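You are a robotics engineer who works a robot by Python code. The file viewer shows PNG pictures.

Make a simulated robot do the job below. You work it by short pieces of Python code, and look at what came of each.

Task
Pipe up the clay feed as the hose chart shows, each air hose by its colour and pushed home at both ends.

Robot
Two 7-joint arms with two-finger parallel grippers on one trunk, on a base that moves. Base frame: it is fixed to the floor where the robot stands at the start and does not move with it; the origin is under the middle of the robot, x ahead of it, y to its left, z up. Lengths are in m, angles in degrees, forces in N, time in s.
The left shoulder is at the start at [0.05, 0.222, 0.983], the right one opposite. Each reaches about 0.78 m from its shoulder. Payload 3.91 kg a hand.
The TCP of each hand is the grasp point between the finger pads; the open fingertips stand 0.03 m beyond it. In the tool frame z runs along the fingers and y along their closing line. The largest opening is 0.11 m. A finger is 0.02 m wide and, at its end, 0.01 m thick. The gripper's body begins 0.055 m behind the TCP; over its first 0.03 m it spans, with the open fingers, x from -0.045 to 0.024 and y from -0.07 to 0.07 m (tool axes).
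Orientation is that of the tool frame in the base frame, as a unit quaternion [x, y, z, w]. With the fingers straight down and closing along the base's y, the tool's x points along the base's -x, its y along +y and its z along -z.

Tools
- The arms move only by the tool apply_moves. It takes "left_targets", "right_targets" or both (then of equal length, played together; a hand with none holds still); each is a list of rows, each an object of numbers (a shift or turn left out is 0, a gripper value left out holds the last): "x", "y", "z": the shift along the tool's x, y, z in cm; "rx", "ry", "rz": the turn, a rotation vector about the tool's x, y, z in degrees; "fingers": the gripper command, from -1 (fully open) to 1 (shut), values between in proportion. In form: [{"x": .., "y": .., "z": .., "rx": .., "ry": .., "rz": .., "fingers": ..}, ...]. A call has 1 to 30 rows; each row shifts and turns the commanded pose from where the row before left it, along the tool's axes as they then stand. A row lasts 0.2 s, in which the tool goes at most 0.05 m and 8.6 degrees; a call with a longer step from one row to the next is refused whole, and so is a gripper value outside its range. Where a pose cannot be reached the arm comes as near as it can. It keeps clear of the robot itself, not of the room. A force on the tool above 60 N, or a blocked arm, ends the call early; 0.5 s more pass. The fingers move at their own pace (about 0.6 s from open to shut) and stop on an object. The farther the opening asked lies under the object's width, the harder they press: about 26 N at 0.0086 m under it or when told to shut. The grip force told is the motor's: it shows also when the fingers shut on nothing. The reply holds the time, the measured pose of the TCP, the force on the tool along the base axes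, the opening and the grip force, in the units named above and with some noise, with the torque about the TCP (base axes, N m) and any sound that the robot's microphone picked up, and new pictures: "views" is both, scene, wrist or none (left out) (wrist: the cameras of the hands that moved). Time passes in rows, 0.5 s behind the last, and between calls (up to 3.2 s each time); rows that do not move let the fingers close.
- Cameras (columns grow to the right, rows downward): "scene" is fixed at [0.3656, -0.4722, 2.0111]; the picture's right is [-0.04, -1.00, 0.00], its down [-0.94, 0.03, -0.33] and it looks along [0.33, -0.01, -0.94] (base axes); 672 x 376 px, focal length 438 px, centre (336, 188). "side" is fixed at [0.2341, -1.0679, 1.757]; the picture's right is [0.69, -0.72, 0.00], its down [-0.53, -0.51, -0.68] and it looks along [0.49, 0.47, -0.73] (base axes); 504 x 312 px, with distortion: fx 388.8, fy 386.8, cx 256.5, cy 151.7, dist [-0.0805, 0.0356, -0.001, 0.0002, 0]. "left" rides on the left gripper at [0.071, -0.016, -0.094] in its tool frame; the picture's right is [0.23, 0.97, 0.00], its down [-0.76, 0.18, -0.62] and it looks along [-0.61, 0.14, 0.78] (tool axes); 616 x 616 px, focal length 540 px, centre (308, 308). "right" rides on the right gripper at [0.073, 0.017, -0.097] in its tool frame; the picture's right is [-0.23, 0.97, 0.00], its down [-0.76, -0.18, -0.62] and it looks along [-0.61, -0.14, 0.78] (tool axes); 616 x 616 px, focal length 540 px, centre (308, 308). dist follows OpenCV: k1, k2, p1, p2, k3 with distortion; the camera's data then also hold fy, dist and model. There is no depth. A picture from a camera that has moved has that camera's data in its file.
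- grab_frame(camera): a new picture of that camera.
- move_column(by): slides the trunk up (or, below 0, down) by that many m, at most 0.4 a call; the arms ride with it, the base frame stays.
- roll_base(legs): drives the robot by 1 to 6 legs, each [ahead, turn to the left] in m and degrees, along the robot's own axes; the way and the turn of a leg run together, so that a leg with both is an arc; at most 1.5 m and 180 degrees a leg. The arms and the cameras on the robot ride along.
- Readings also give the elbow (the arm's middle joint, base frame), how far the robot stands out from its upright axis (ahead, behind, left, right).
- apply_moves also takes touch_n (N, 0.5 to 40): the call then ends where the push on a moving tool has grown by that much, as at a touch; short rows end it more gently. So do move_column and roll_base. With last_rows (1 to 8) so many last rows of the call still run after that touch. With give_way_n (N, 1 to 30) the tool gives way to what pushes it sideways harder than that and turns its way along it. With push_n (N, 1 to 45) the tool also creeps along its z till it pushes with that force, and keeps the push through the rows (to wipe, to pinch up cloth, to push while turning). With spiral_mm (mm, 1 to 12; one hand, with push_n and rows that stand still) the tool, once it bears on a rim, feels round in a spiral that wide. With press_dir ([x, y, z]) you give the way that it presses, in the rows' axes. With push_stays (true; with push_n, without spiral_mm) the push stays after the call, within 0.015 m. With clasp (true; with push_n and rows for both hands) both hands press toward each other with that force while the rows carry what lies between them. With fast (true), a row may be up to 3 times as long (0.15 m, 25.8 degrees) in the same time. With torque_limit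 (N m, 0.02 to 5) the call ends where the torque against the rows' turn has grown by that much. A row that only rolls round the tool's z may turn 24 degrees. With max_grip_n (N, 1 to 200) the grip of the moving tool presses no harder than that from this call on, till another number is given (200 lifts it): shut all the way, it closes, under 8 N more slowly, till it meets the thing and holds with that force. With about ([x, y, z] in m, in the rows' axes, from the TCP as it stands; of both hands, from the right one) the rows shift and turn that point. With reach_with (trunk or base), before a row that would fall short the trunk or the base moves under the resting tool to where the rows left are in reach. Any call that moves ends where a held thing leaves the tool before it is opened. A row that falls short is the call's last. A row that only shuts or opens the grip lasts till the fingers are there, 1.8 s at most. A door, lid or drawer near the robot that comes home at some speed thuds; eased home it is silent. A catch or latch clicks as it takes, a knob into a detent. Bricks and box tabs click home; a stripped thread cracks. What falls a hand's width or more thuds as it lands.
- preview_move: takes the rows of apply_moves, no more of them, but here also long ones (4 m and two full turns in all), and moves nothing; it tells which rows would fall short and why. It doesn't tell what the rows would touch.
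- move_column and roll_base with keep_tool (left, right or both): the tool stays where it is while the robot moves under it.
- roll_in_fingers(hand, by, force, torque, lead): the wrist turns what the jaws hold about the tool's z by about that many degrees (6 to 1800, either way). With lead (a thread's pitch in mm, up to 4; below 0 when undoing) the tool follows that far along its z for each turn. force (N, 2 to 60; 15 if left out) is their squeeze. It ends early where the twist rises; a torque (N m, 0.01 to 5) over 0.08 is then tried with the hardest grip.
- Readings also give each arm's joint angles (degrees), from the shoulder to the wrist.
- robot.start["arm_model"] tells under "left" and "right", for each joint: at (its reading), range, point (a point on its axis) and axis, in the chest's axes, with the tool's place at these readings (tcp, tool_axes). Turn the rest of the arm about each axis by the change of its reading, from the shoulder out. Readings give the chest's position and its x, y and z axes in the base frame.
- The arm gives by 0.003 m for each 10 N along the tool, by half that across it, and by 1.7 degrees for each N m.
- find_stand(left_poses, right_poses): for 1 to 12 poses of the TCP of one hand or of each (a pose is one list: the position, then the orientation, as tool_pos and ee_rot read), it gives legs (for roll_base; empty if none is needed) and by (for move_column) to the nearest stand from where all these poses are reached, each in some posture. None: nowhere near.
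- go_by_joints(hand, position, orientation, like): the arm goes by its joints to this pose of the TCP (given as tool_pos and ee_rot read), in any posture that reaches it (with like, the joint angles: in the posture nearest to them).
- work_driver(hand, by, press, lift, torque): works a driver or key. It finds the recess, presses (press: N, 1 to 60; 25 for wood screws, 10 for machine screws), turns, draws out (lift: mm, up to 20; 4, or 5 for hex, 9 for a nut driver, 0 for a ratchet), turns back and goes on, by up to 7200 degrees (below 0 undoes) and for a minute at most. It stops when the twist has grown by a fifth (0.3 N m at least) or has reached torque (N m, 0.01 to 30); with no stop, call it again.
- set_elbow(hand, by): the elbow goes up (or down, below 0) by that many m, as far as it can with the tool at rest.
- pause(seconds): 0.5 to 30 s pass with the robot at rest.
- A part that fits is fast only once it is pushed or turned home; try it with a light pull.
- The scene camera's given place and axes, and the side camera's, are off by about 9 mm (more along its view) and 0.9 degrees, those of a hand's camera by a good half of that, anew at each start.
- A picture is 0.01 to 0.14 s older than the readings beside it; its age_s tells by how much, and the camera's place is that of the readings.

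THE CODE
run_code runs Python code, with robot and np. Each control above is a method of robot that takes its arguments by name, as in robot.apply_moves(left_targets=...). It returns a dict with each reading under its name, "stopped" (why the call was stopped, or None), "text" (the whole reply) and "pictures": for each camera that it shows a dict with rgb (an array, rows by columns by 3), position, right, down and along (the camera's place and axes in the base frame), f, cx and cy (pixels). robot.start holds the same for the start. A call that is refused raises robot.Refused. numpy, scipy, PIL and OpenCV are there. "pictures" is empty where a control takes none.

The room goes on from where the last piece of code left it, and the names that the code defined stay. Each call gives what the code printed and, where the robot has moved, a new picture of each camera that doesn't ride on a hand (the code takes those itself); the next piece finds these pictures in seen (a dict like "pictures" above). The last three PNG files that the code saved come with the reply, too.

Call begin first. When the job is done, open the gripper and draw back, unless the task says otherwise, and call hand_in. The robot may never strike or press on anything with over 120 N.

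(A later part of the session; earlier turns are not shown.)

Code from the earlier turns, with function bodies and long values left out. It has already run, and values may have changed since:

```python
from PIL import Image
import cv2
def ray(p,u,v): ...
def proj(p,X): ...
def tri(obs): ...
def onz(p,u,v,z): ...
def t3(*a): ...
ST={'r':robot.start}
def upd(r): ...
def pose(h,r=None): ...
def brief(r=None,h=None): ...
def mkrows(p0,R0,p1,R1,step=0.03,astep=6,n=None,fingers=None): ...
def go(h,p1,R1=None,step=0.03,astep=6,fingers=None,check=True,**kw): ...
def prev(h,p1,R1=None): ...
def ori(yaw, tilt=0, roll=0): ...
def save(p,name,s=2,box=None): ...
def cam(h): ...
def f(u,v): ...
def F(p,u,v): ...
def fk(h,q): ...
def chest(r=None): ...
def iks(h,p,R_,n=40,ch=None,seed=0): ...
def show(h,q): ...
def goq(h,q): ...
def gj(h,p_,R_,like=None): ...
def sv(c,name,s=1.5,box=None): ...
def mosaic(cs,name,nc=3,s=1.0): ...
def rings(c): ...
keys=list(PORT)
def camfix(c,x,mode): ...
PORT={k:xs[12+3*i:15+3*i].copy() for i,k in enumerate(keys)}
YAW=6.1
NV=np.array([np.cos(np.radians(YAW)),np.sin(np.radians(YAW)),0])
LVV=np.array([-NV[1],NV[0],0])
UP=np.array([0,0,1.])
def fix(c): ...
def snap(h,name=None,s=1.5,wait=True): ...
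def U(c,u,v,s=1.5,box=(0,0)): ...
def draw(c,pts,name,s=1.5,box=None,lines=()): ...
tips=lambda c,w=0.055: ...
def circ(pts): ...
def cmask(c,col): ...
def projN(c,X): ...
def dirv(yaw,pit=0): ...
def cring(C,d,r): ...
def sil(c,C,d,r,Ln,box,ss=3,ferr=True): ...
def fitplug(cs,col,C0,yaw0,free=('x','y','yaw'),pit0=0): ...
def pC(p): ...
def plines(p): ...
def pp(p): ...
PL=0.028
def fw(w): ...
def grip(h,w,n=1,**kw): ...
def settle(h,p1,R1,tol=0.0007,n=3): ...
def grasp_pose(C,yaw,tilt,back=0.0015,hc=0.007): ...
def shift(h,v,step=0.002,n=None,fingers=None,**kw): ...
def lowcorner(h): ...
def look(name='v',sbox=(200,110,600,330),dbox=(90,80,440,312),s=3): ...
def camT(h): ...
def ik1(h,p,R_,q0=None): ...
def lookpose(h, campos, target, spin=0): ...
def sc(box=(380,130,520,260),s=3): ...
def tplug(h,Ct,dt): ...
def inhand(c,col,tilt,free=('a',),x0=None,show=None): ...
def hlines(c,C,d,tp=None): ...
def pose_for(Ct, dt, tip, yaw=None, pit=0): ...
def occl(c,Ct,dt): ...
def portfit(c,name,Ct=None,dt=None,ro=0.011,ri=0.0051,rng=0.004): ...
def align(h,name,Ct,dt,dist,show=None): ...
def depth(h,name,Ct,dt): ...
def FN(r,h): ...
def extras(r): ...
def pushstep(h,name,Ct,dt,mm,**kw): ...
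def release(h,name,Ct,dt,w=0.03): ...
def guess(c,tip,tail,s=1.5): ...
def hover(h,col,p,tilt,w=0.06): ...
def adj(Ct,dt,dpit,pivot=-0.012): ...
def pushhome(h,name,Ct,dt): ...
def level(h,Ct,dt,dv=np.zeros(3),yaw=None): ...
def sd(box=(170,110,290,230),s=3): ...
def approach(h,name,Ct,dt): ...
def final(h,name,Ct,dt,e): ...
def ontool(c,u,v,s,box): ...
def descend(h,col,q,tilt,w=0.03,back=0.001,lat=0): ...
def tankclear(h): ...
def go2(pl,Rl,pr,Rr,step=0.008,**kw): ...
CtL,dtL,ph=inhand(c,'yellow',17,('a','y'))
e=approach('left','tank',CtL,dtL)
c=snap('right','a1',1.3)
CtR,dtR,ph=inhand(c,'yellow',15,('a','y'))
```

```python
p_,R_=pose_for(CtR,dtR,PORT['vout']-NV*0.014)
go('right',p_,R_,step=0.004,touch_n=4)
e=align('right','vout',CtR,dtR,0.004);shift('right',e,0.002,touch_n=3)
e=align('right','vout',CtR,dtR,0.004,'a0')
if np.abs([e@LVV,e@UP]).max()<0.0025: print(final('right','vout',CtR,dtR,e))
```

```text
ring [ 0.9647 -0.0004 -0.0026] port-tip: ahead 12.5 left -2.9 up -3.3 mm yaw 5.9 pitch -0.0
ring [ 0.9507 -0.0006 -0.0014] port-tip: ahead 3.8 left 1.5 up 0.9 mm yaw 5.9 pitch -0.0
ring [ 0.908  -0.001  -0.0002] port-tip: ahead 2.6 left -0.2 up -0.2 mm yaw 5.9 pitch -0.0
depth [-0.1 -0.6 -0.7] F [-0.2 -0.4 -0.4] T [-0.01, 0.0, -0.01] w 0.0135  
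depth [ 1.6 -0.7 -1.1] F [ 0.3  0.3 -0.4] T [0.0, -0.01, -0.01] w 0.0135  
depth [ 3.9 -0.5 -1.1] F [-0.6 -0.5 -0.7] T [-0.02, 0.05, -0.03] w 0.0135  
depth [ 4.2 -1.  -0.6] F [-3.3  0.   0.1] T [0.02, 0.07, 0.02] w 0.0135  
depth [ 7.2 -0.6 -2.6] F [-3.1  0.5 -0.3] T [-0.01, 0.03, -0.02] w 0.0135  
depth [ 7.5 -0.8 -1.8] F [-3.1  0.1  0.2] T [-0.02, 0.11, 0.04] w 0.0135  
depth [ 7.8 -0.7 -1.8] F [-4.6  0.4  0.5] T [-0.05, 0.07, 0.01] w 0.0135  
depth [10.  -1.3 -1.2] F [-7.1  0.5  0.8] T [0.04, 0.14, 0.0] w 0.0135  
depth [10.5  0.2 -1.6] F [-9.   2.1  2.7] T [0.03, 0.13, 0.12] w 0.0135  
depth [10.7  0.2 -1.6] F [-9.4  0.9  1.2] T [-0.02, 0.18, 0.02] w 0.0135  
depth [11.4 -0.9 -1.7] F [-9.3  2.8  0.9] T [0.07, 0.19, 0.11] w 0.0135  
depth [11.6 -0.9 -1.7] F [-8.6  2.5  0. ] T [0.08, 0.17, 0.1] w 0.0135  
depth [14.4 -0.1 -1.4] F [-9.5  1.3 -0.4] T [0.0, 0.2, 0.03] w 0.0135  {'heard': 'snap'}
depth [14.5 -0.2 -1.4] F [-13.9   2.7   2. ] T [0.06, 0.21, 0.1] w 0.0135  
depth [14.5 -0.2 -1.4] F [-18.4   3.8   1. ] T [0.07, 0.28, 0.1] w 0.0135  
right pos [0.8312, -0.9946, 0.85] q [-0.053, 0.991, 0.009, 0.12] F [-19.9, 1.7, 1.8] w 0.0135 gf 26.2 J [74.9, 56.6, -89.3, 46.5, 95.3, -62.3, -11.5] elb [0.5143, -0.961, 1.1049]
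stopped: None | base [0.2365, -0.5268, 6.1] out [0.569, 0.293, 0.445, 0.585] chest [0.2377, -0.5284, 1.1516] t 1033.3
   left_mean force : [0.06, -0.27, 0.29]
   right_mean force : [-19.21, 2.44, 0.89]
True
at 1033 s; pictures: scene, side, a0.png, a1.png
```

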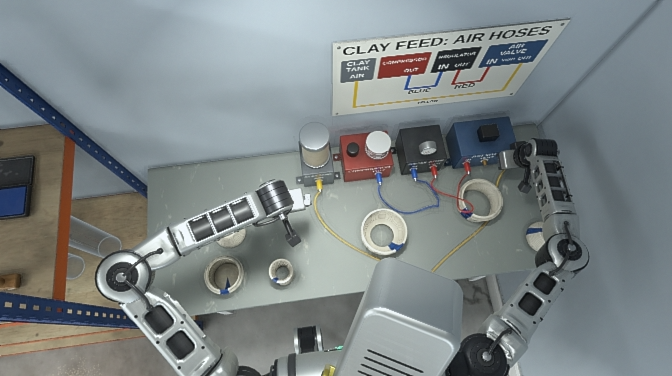

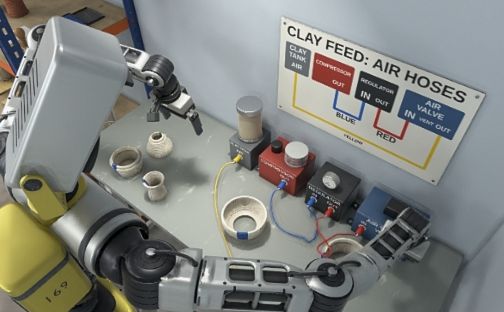

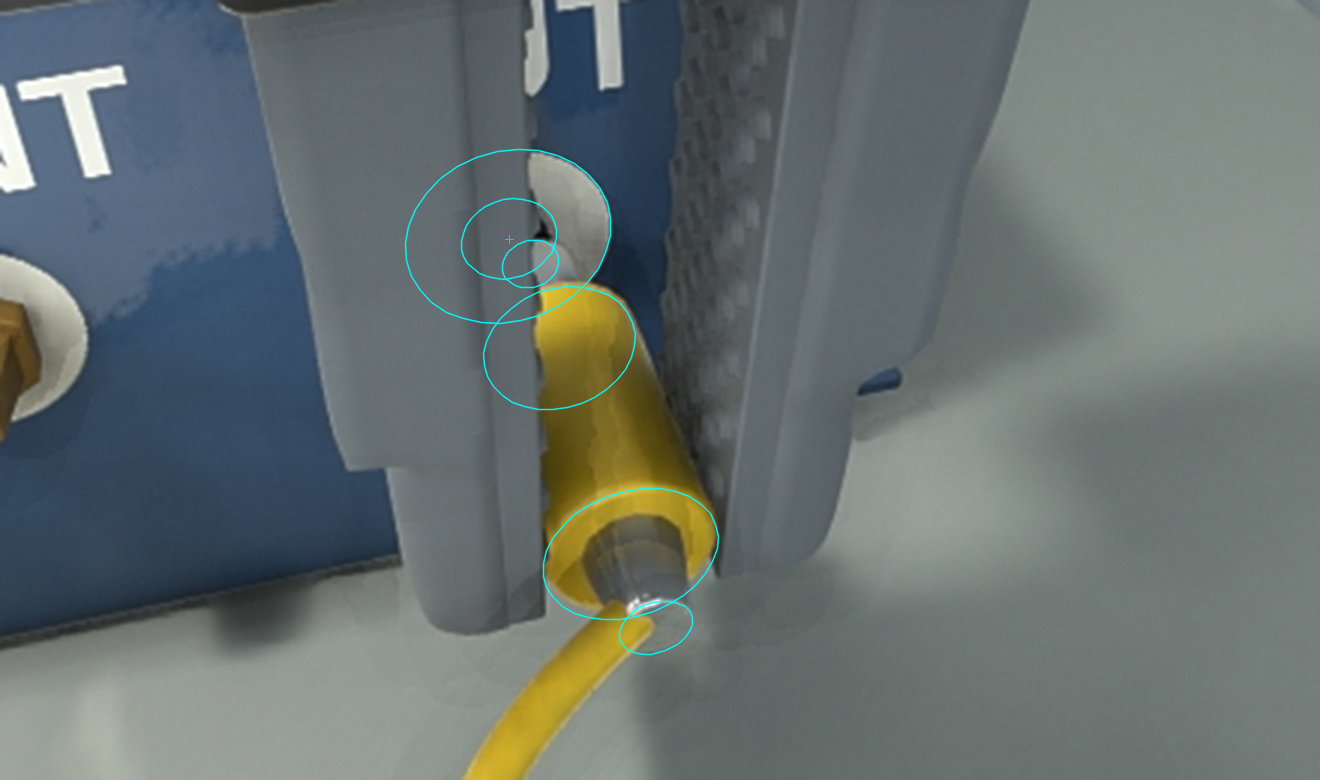

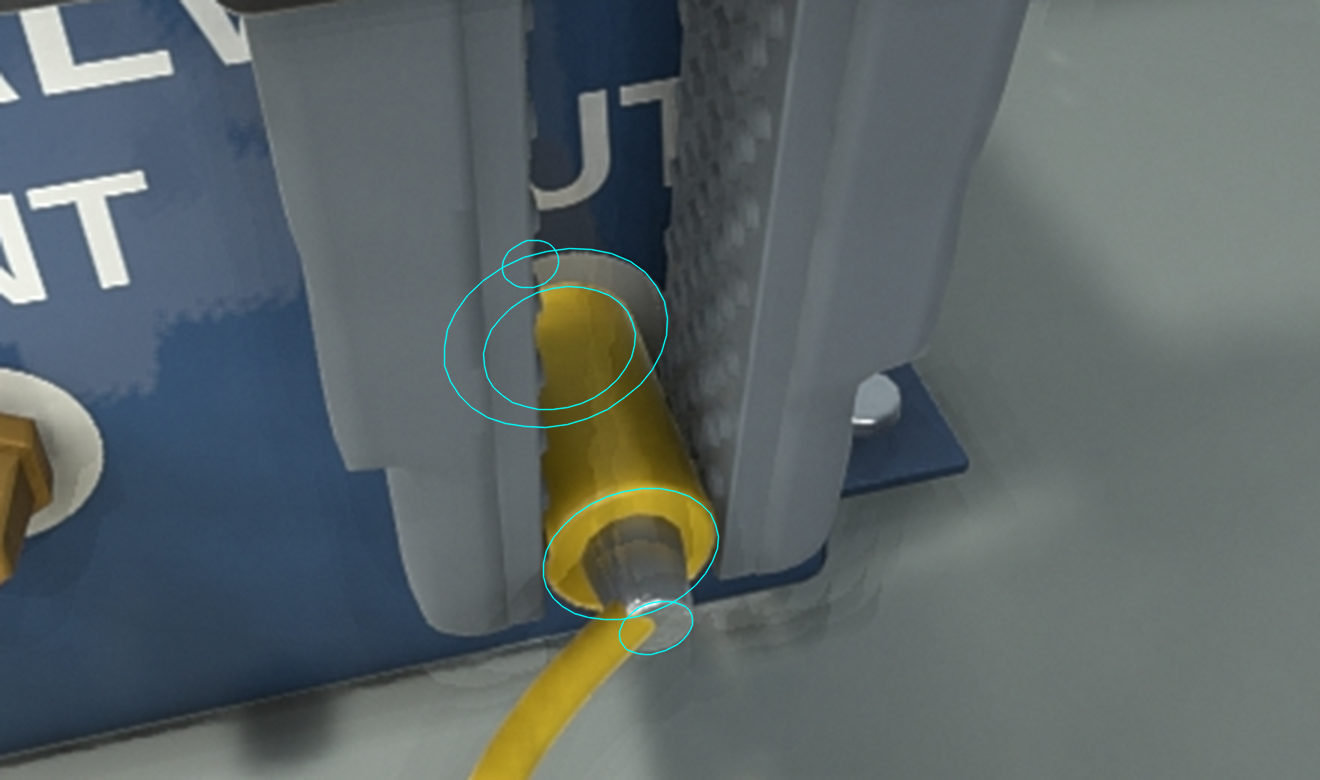

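```python
release('right','vout',CtR,dtR,0.026)
go('right',[0.76,-0.96,0.99],ori(-10,15),fingers=-1)
go('left',[0.64,-0.22,1.03],ori(15,12))
crops={}
def crop(c,k,w=55):
    uv=616-proj(c,PORT[k]-NV*0.012);b=(int(uv[0])-w,int(uv[1])-w,int(uv[0])+w,int(uv[1])+w)
    a=draw(c,[],None,5,b);cv2.putText(a,k,(10,30),0,1,(255,255,255),2);crops[k]=a
for p_,ks in (([0.76,-0.90,0.945],['vout']),([0.75,-0.79,0.945],['vin']),([0.74,-0.67,0.945],['rout']),([0.735,-0.62,0.945],['rin']),([0.72,-0.52,0.945],['comp'])):
    R_=ori(-62,15);tx=prev('right',p_,R_)
    if 'every row' not in tx: print(p_,tx);continue
    go('right',p_,R_,touch_n=5) if False else go('right',p_,R_)
    c=snap('right')
    for k in ks: crop(c,k)
go('right',[0.66,-0.75,1.04],ori(-20,15))
R_=ori(-45,15);p_=[0.70,-0.36,0.945];tx=prev('left',p_,R_);print(tx)
if 'every row' in tx: go('left',p_,R_);crop(snap('left'),'tank')
ims=[crops.get(k,np.zeros((550,550,3),np.uint8)) for k in keys]
Image.fromarray(np.vstack([np.hstack(ims[:3]),np.hstack(ims[3:])])).save('a0.png')
```

```text
depth [14.4 -0.1 -1.4] F [-8.6  2.4 -0.6] T [0.03, 0.19, 0.08] w 0.0135  
depth [14.6 -0.2 -1.3] F [-2.7  0.1 -1.6] T [-0.02, 0.16, 0.06] w 0.0135  
depth [14.5 -0.2 -1.4] F [-1.1 -1.7 -2.4] T [-0.07, 0.13, -0.02] w 0.0135  
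every row is in reach
at 1059 s; pictures: scene, side, a0.png
```

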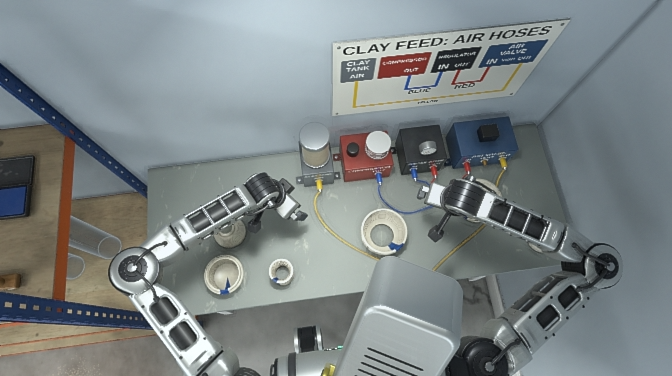

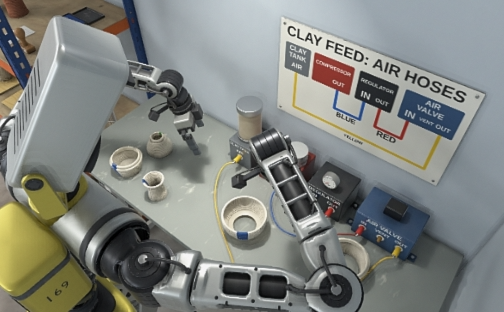

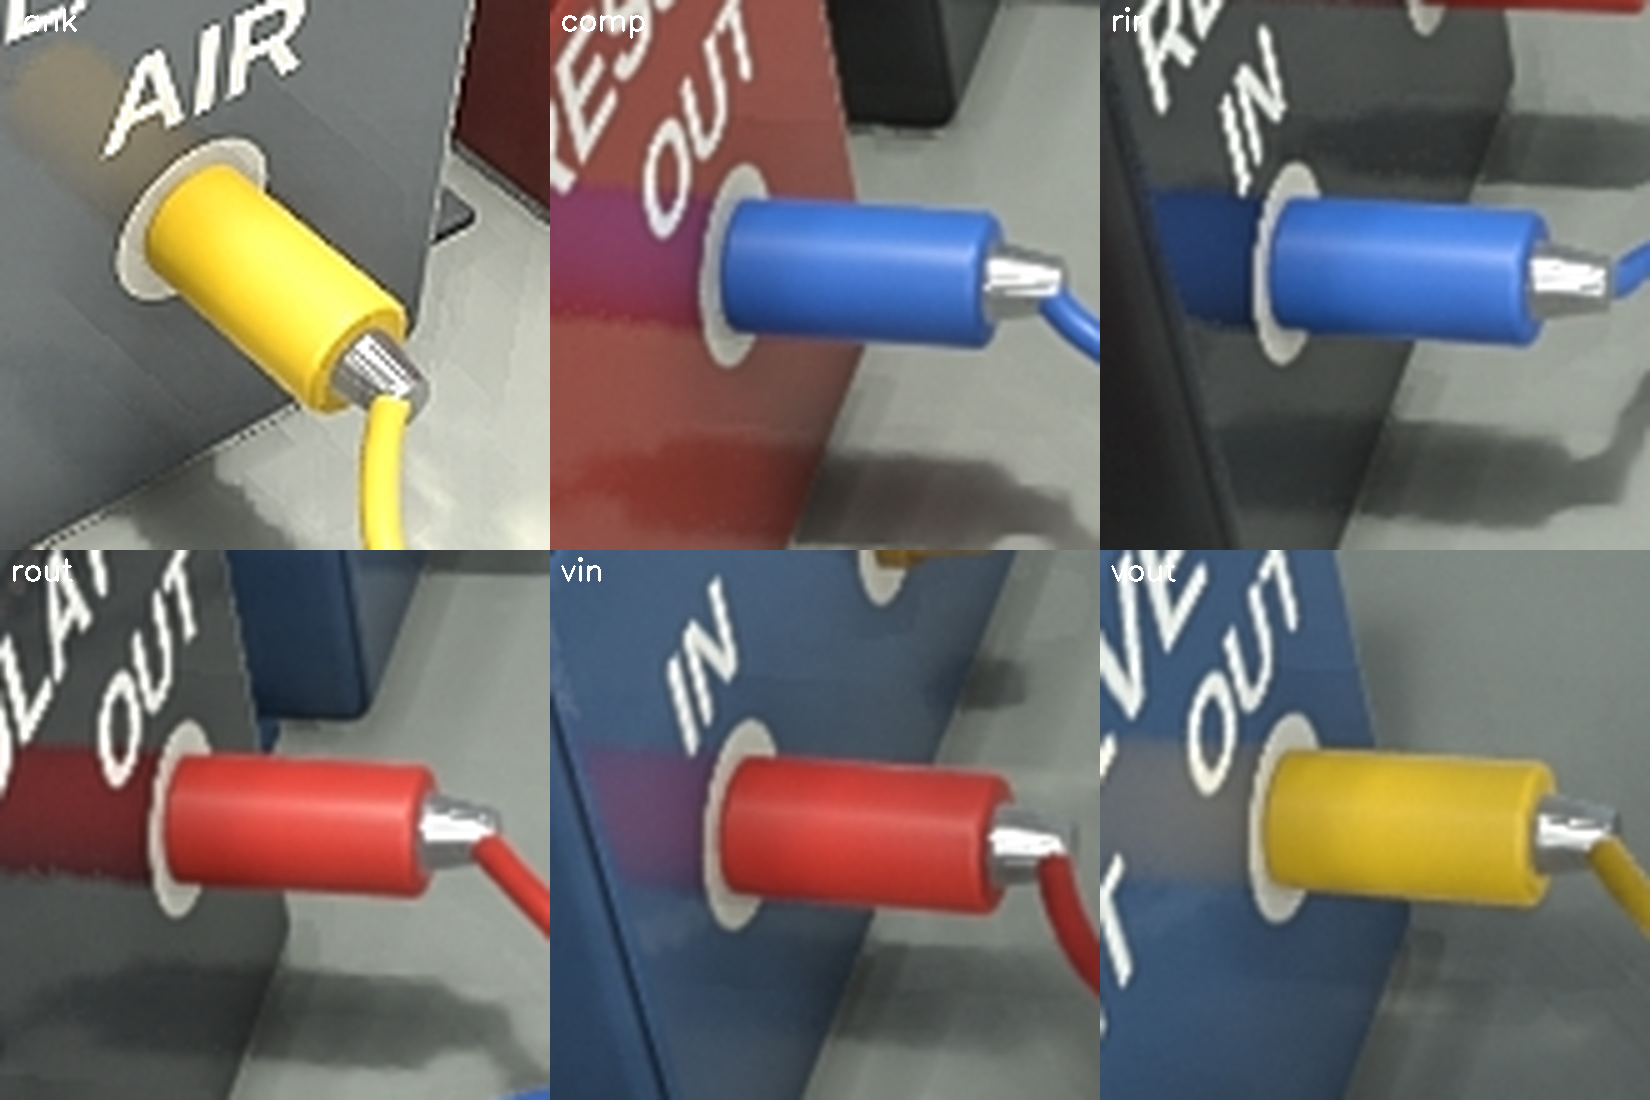

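```python
go('left',[0.60,-0.22,1.05],ori(15,12))
t=np.radians(17);f0=np.array([-np.cos(t),0,np.sin(t)]);u0=np.array([-np.sin(t),0,-np.cos(t)])
Ct=np.array([0.01,0,0.03])+f0*0.012+u0*0.010;dt=f0
p_,R_=pose_for(Ct,dt,PORT['comp']+NV*0.014)
go('right',p_+UP*0.10-NV*0.04,R_,fingers=fw(0.03));go('right',p_+UP*0.03-NV*0.006,R_,step=0.008,touch_n=4)
r=go('right',p_,R_,step=0.003,touch_n=3);c=snap('right')
q=fitplug([c],'blue',np.r_[PORT['comp']-NV*PL/2],YAW,('x','y'));off=pC(q)-(c['tp']+c['tR'].apply(Ct));print(off@NV,off@LVV,r['stopped'])
draw(c,[],'a0',3,(120,220,560,520),hlines(c,Ct,dt))
```

```text
-0.0014604900280568455 -0.0001813246288041359 None
at 1070 s; pictures: scene, side, a0.png
```

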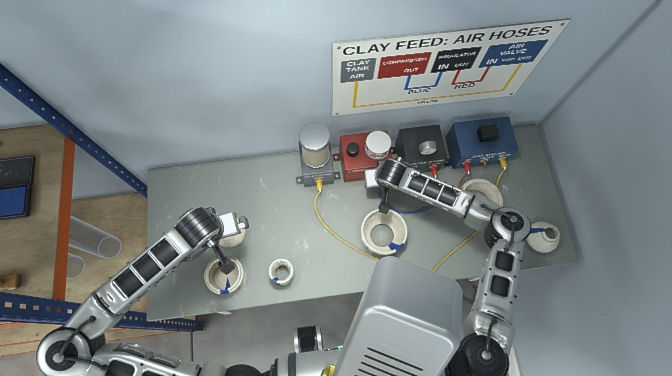

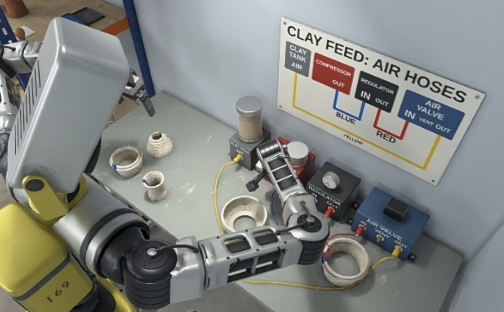

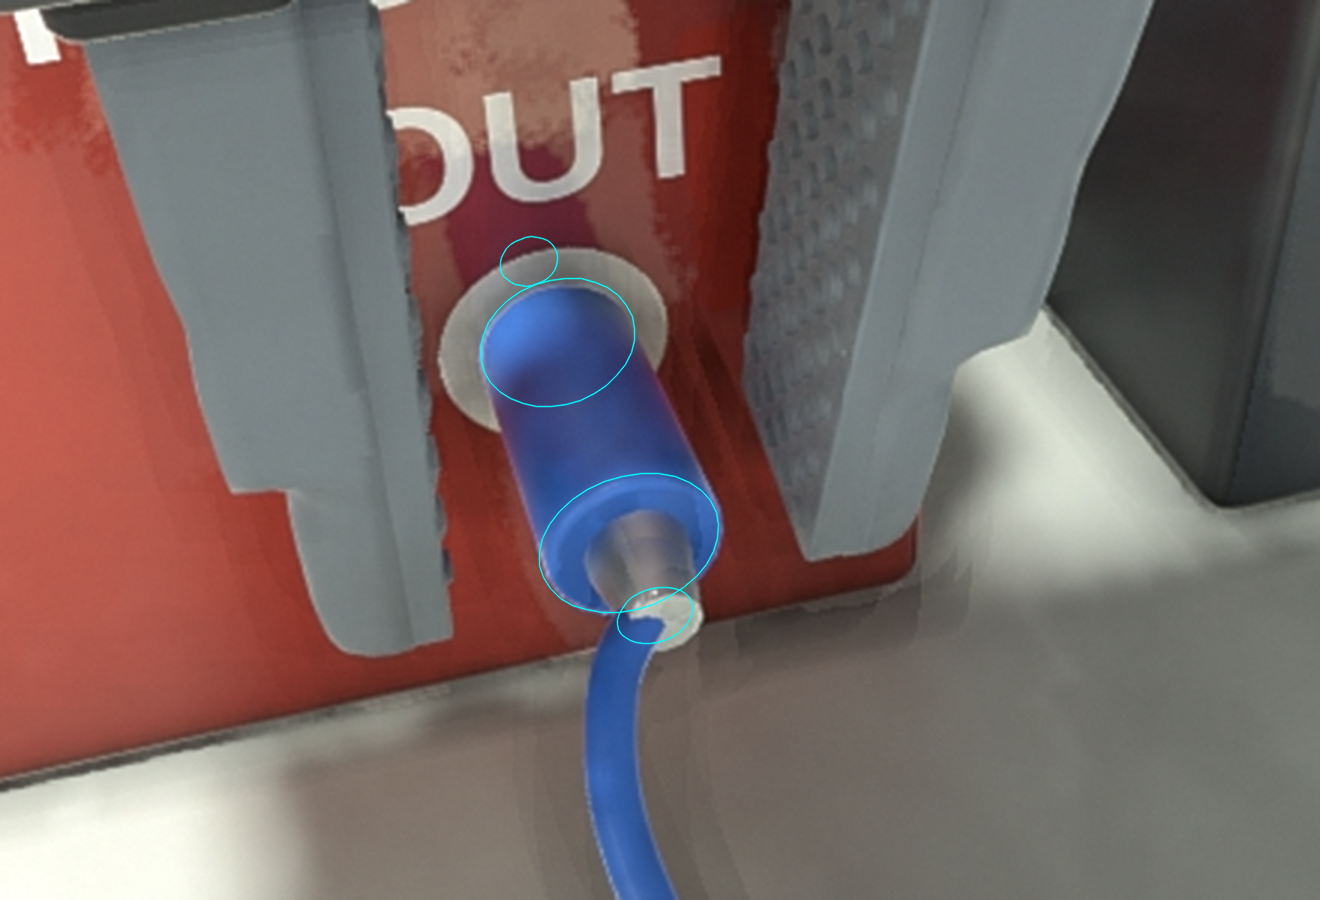

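```python
r=grip('right',0.019); r=grip('right',0,2)
print(r['right_gripper_width'],FN(r,'right').round(1),depth('right','comp',Ct,dt).round(1))
for i in range(6):
    r=pushstep('right','comp',Ct,dt,1.5)
    f=FN(r,'right')
    if r['stopped'] or np.linalg.norm(f)>15.5: break
snap('right','r1')
```

```text
0.0137 [-0.4  1.4  0. ] [13.9 -0.8 -0.5]
depth [13.9 -0.7 -0.6] F [-4.3  1.1  1.3] T [0.03, 0.04, 0.04] w 0.0137  
depth [13.8 -0.5 -0.5] F [-6.8  0.8  1.4] T [0.01, 0.09, 0.03] w 0.0137  
depth [13.9 -0.6 -0.6] F [-8.7  0.6  1.6] T [-0.01, 0.16, 0.02] w 0.0137  
depth [13.6 -0.1 -0.8] F [-13.9   0.7   2.2] T [0.0, 0.13, 0.0] w 0.0137  
depth [13.5 -0.1 -0.8] F [-15.8   0.9   3. ] T [0.0, 0.18, -0.03] w 0.0137
at 1078 s; pictures: scene, side, r1.png
```

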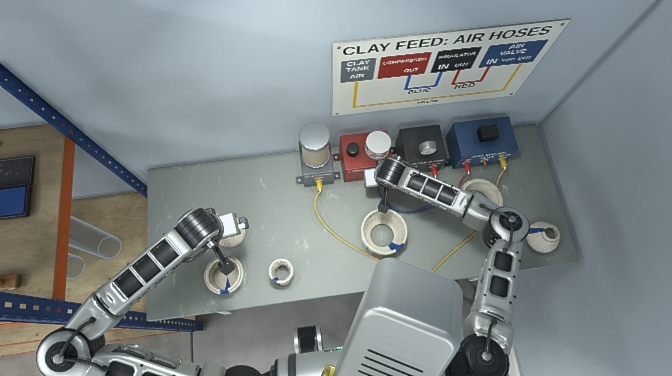

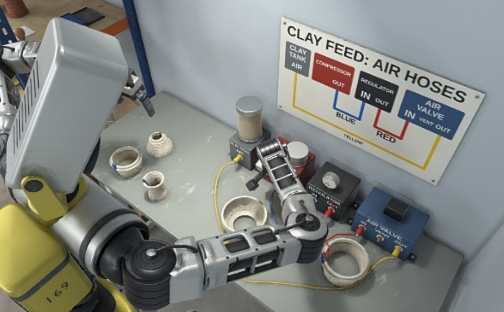

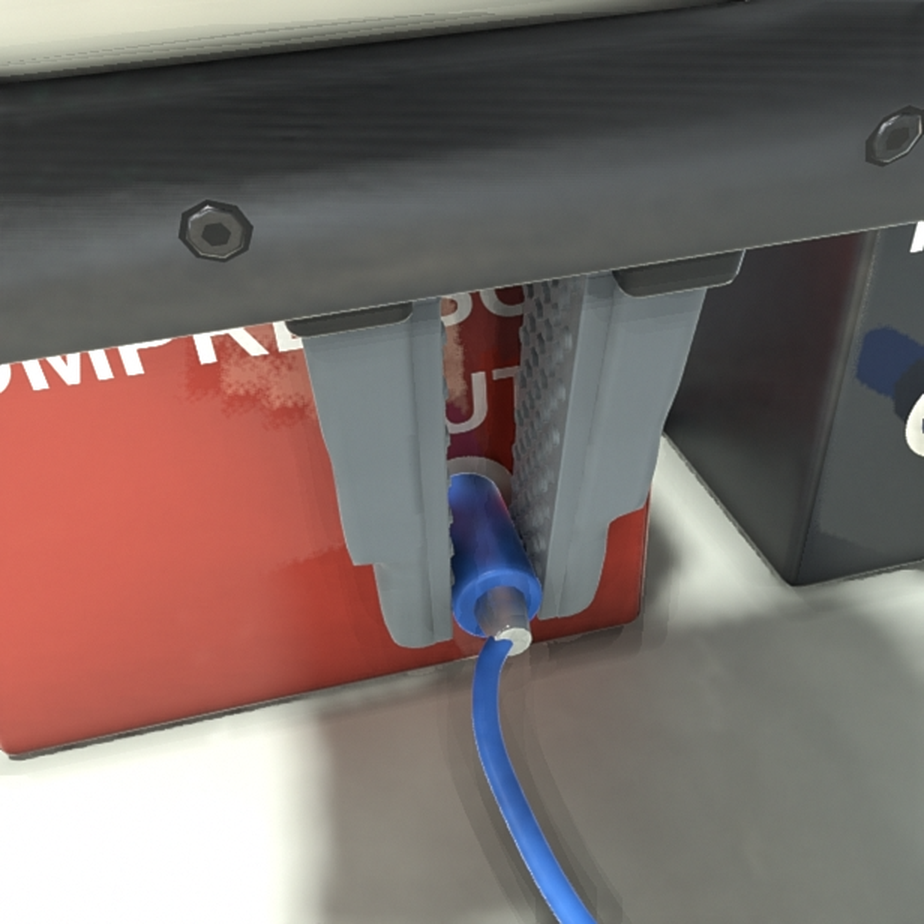

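```python
for i in range(10):
    f=FN(ST['r'],'right')[0]
    if f>3.5: break
    pushstep('right','comp',Ct,dt,-2 if f<-4 else -1)
print('--- press again')
for i in range(8):
    r=pushstep('right','comp',Ct,dt,1.5)
    f=FN(r,'right')
    if r['stopped'] or np.linalg.norm(f)>11: break
release('right','comp',Ct,dt,0.028)
go('right',[0.72,-0.52,0.945],ori(-62,15)); p=snap('right','r1')
```

```text
depth [13.7 -0.  -0.7] F [-11.1   1.9   3.4] T [0.03, 0.11, 0.03] w 0.0137  
depth [13.6 -0.1 -0.7] F [-9.1  2.6  2.6] T [0.02, 0.13, 0.03] w 0.0137  
depth [13.7  0.  -0.7] F [-4.3  1.   0.7] T [0.02, 0.11, 0.03] w 0.0137  
depth [13.6 -0.1 -0.6] F [ 0.6  2.7 -0.1] T [0.03, 0.09, 0.06] w 0.0137  
depth [13.6  0.1 -0.5] F [ 2.8  2.7 -0. ] T [0.04, 0.02, 0.07] w 0.0137  
depth [13.5 -0.1 -0.6] F [5.1 2.9 0.1] T [0.08, -0.06, 0.12] w 0.0137  
--- press again
depth [13.6 -0.1 -0.5] F [ 3.2  3.1 -1.1] T [0.07, 0.03, 0.11] w 0.0137  
depth [13.5 -0.  -0.7] F [-2.3  2.6  0.2] T [0.03, 0.07, 0.08] w 0.0137  
depth [13.5 -0.1 -0.7] F [-4.6  1.2  0.5] T [0.02, 0.05, 0.04] w 0.0137  
depth [13.6  0.  -0.7] F [-8.4  0.7 -0.2] T [0.0, 0.17, 0.08] w 0.0137  
depth [13.6  0.  -0.8] F [-10.4   2.4   1.9] T [0.0, 0.18, 0.04] w 0.0137  
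depth [13.6 -0.  -0.9] F [-16.1   0.2   3.1] T [0.02, 0.16, 0.01] w 0.0137  
depth [13.6 -0.1 -0.8] F [-8.2  2.6  0.8] T [0.0, 0.15, 0.0] w 0.0137  
depth [13.6  0.1 -0.7] F [-3.3  2.5 -1.7] T [0.04, 0.14, 0.06] w 0.0137  
depth [13.6 -0.1 -0.7] F [ 1.2  2.5 -2.3] T [0.1, 0.09, 0.06] w 0.0137  
go err right 0.0051 0.0
go err right 0.0056 0.3
at 1105 s; pictures: scene, side, r1.png
```

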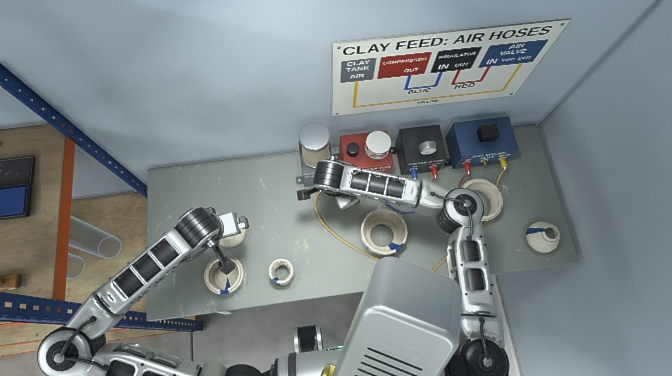

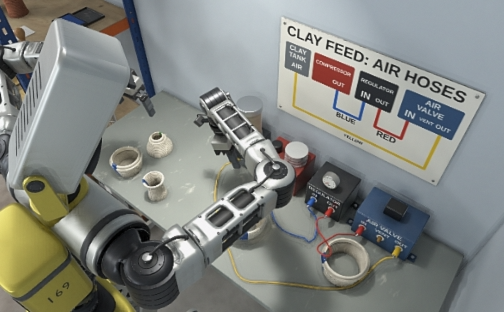

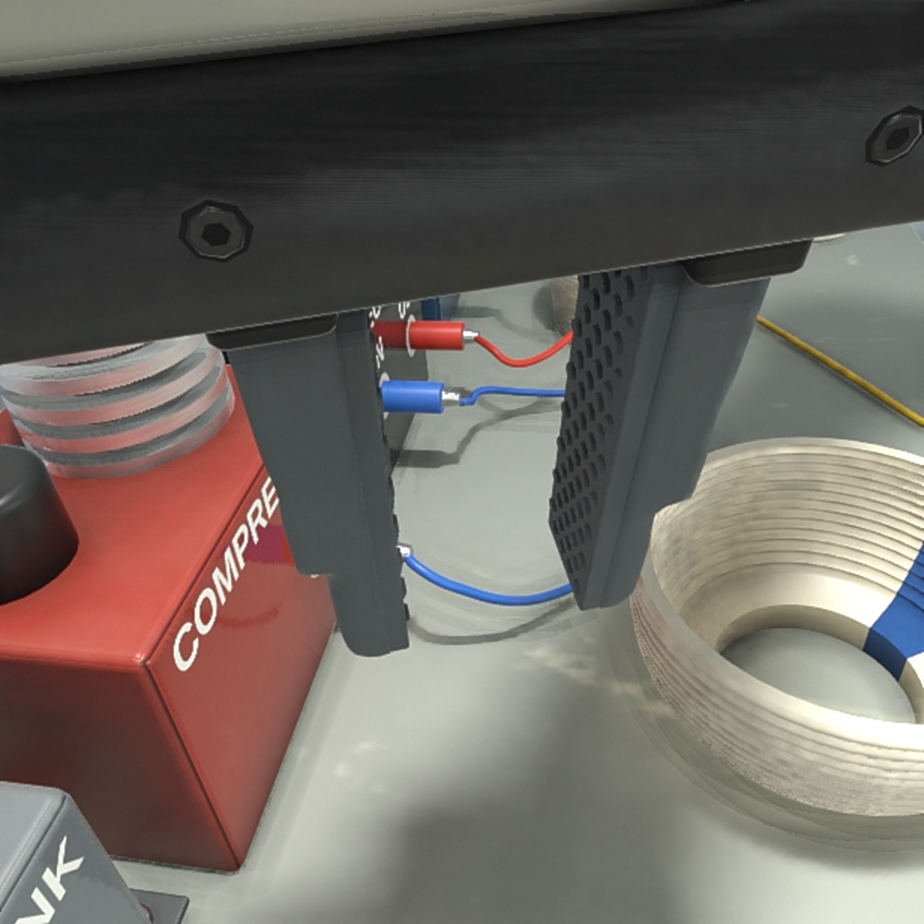

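```python
go('right',[0.71,-0.52,0.965],ori(-62,15))
r=upd(robot.apply_moves(right_targets=[dict(fingers=-1)]*2))
p=snap('right','r1'); print(pose('right')[0], r['right_gripper_width'])
```

```text
[ 0.7104 -0.5203  0.9654] 0.1099
at 1107 s; pictures: scene, side, r1.png
```

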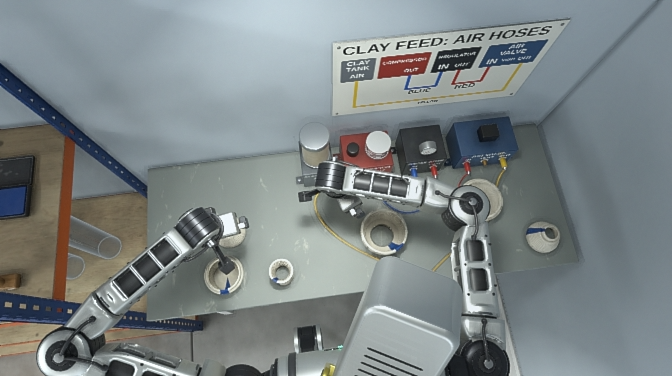

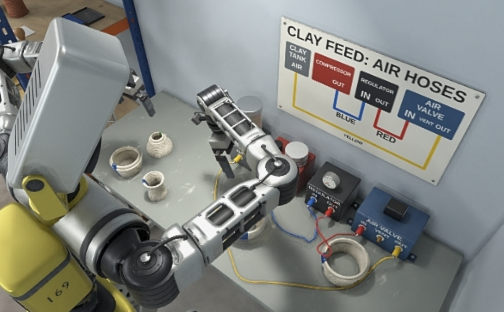

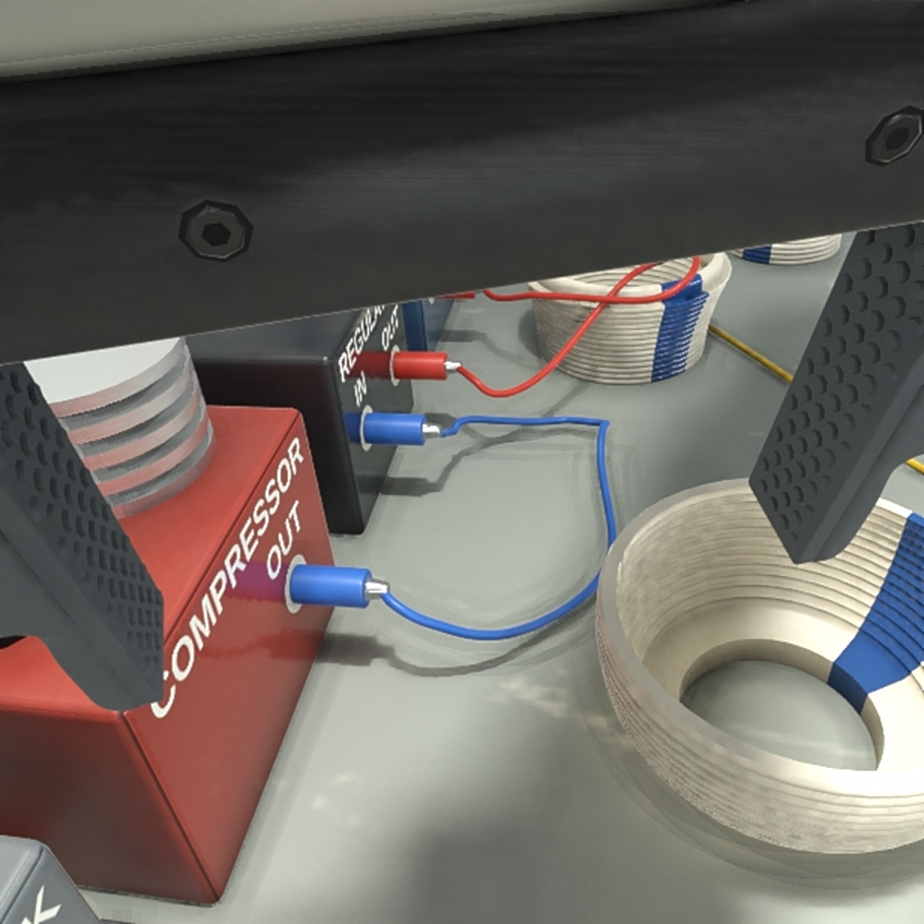

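```python
go('right',[0.68,-0.55,1.07],ori(-55,15),touch_n=8)
go('right',[0.63,-0.75,1.09],ori(0,15))
r=upd(robot.apply_moves(left_targets=[dict(fingers=-1)]*2,right_targets=[dict(fingers=-1)]*2))
print(pose('right')[0],pose('left')[0],r['right_gripper_width'],r['left_gripper_width'])
p=snap('right','r1')
```

```text
[ 0.632  -0.7521  1.0872] [ 0.5996 -0.2202  1.0496] 0.1099 0.1101
at 1115 s; pictures: scene, side, r1.png
```

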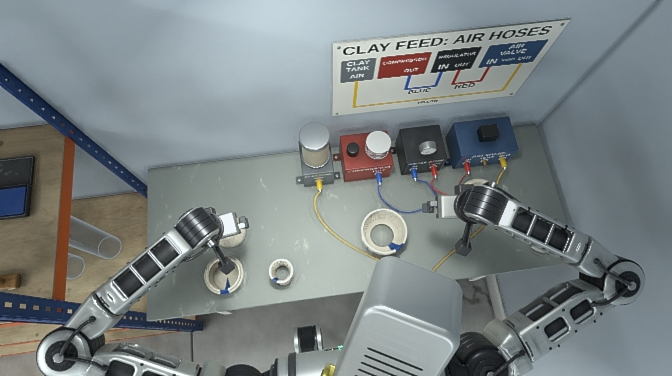

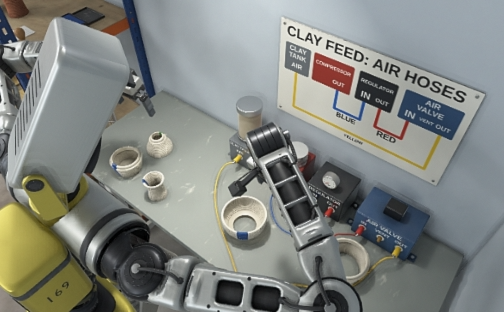

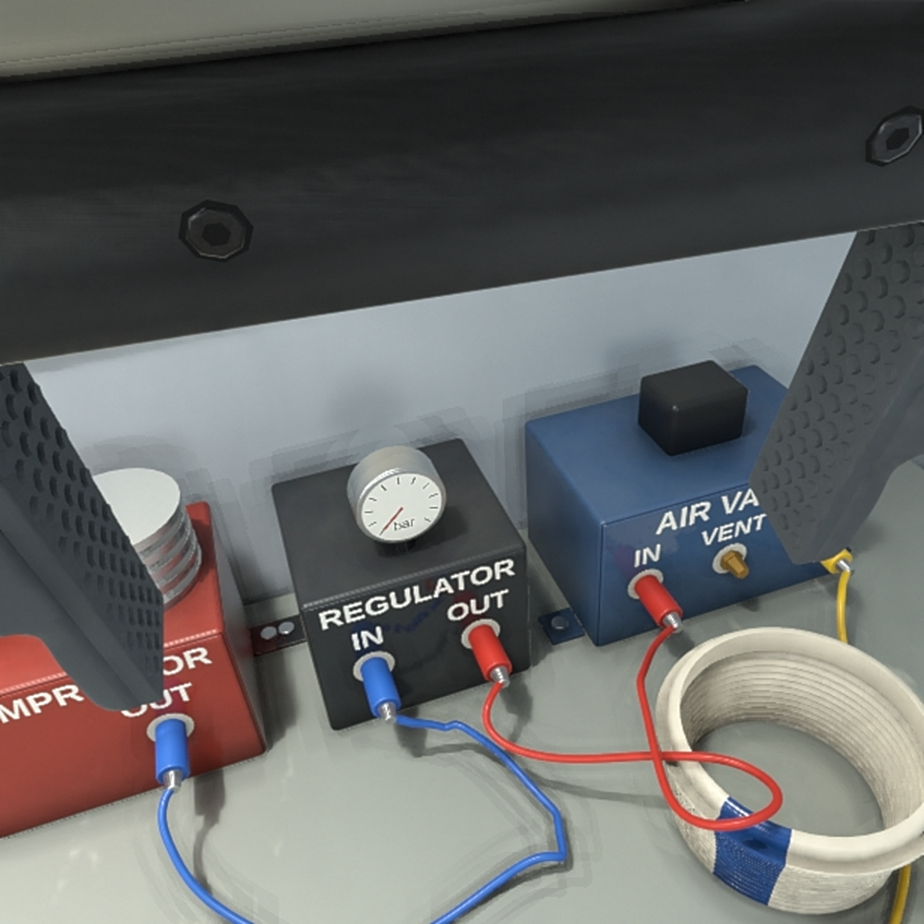

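```python
from PIL import Image
go('right',[0.62,-0.62,1.10],ori(0,15))
p=snap('right','r1')
robot.pause(seconds=2)
def fr(c):
    g=robot.grab_frame(camera=c); return g['pictures'][c]['rgb']
s1=fr('scene'); s0=robot.start['pictures']['scene']['rgb']
im=np.vstack([s0[100:330,130:600],s1[100:330,130:600]])
Image.fromarray(im).resize((470*3,460*3),Image.LANCZOS).save('cmp.png')
d1=fr('side'); d0=robot.start['pictures']['side']['rgb']
im=np.vstack([d0[80:312,70:480],d1[80:312,70:480]])
Image.fromarray(im).resize((410*3,464*3),Image.LANCZOS).save('cmp2.png')
```

```text
at 1119 s; pictures: scene, side, r1.png, cmp.png, cmp2.png
```

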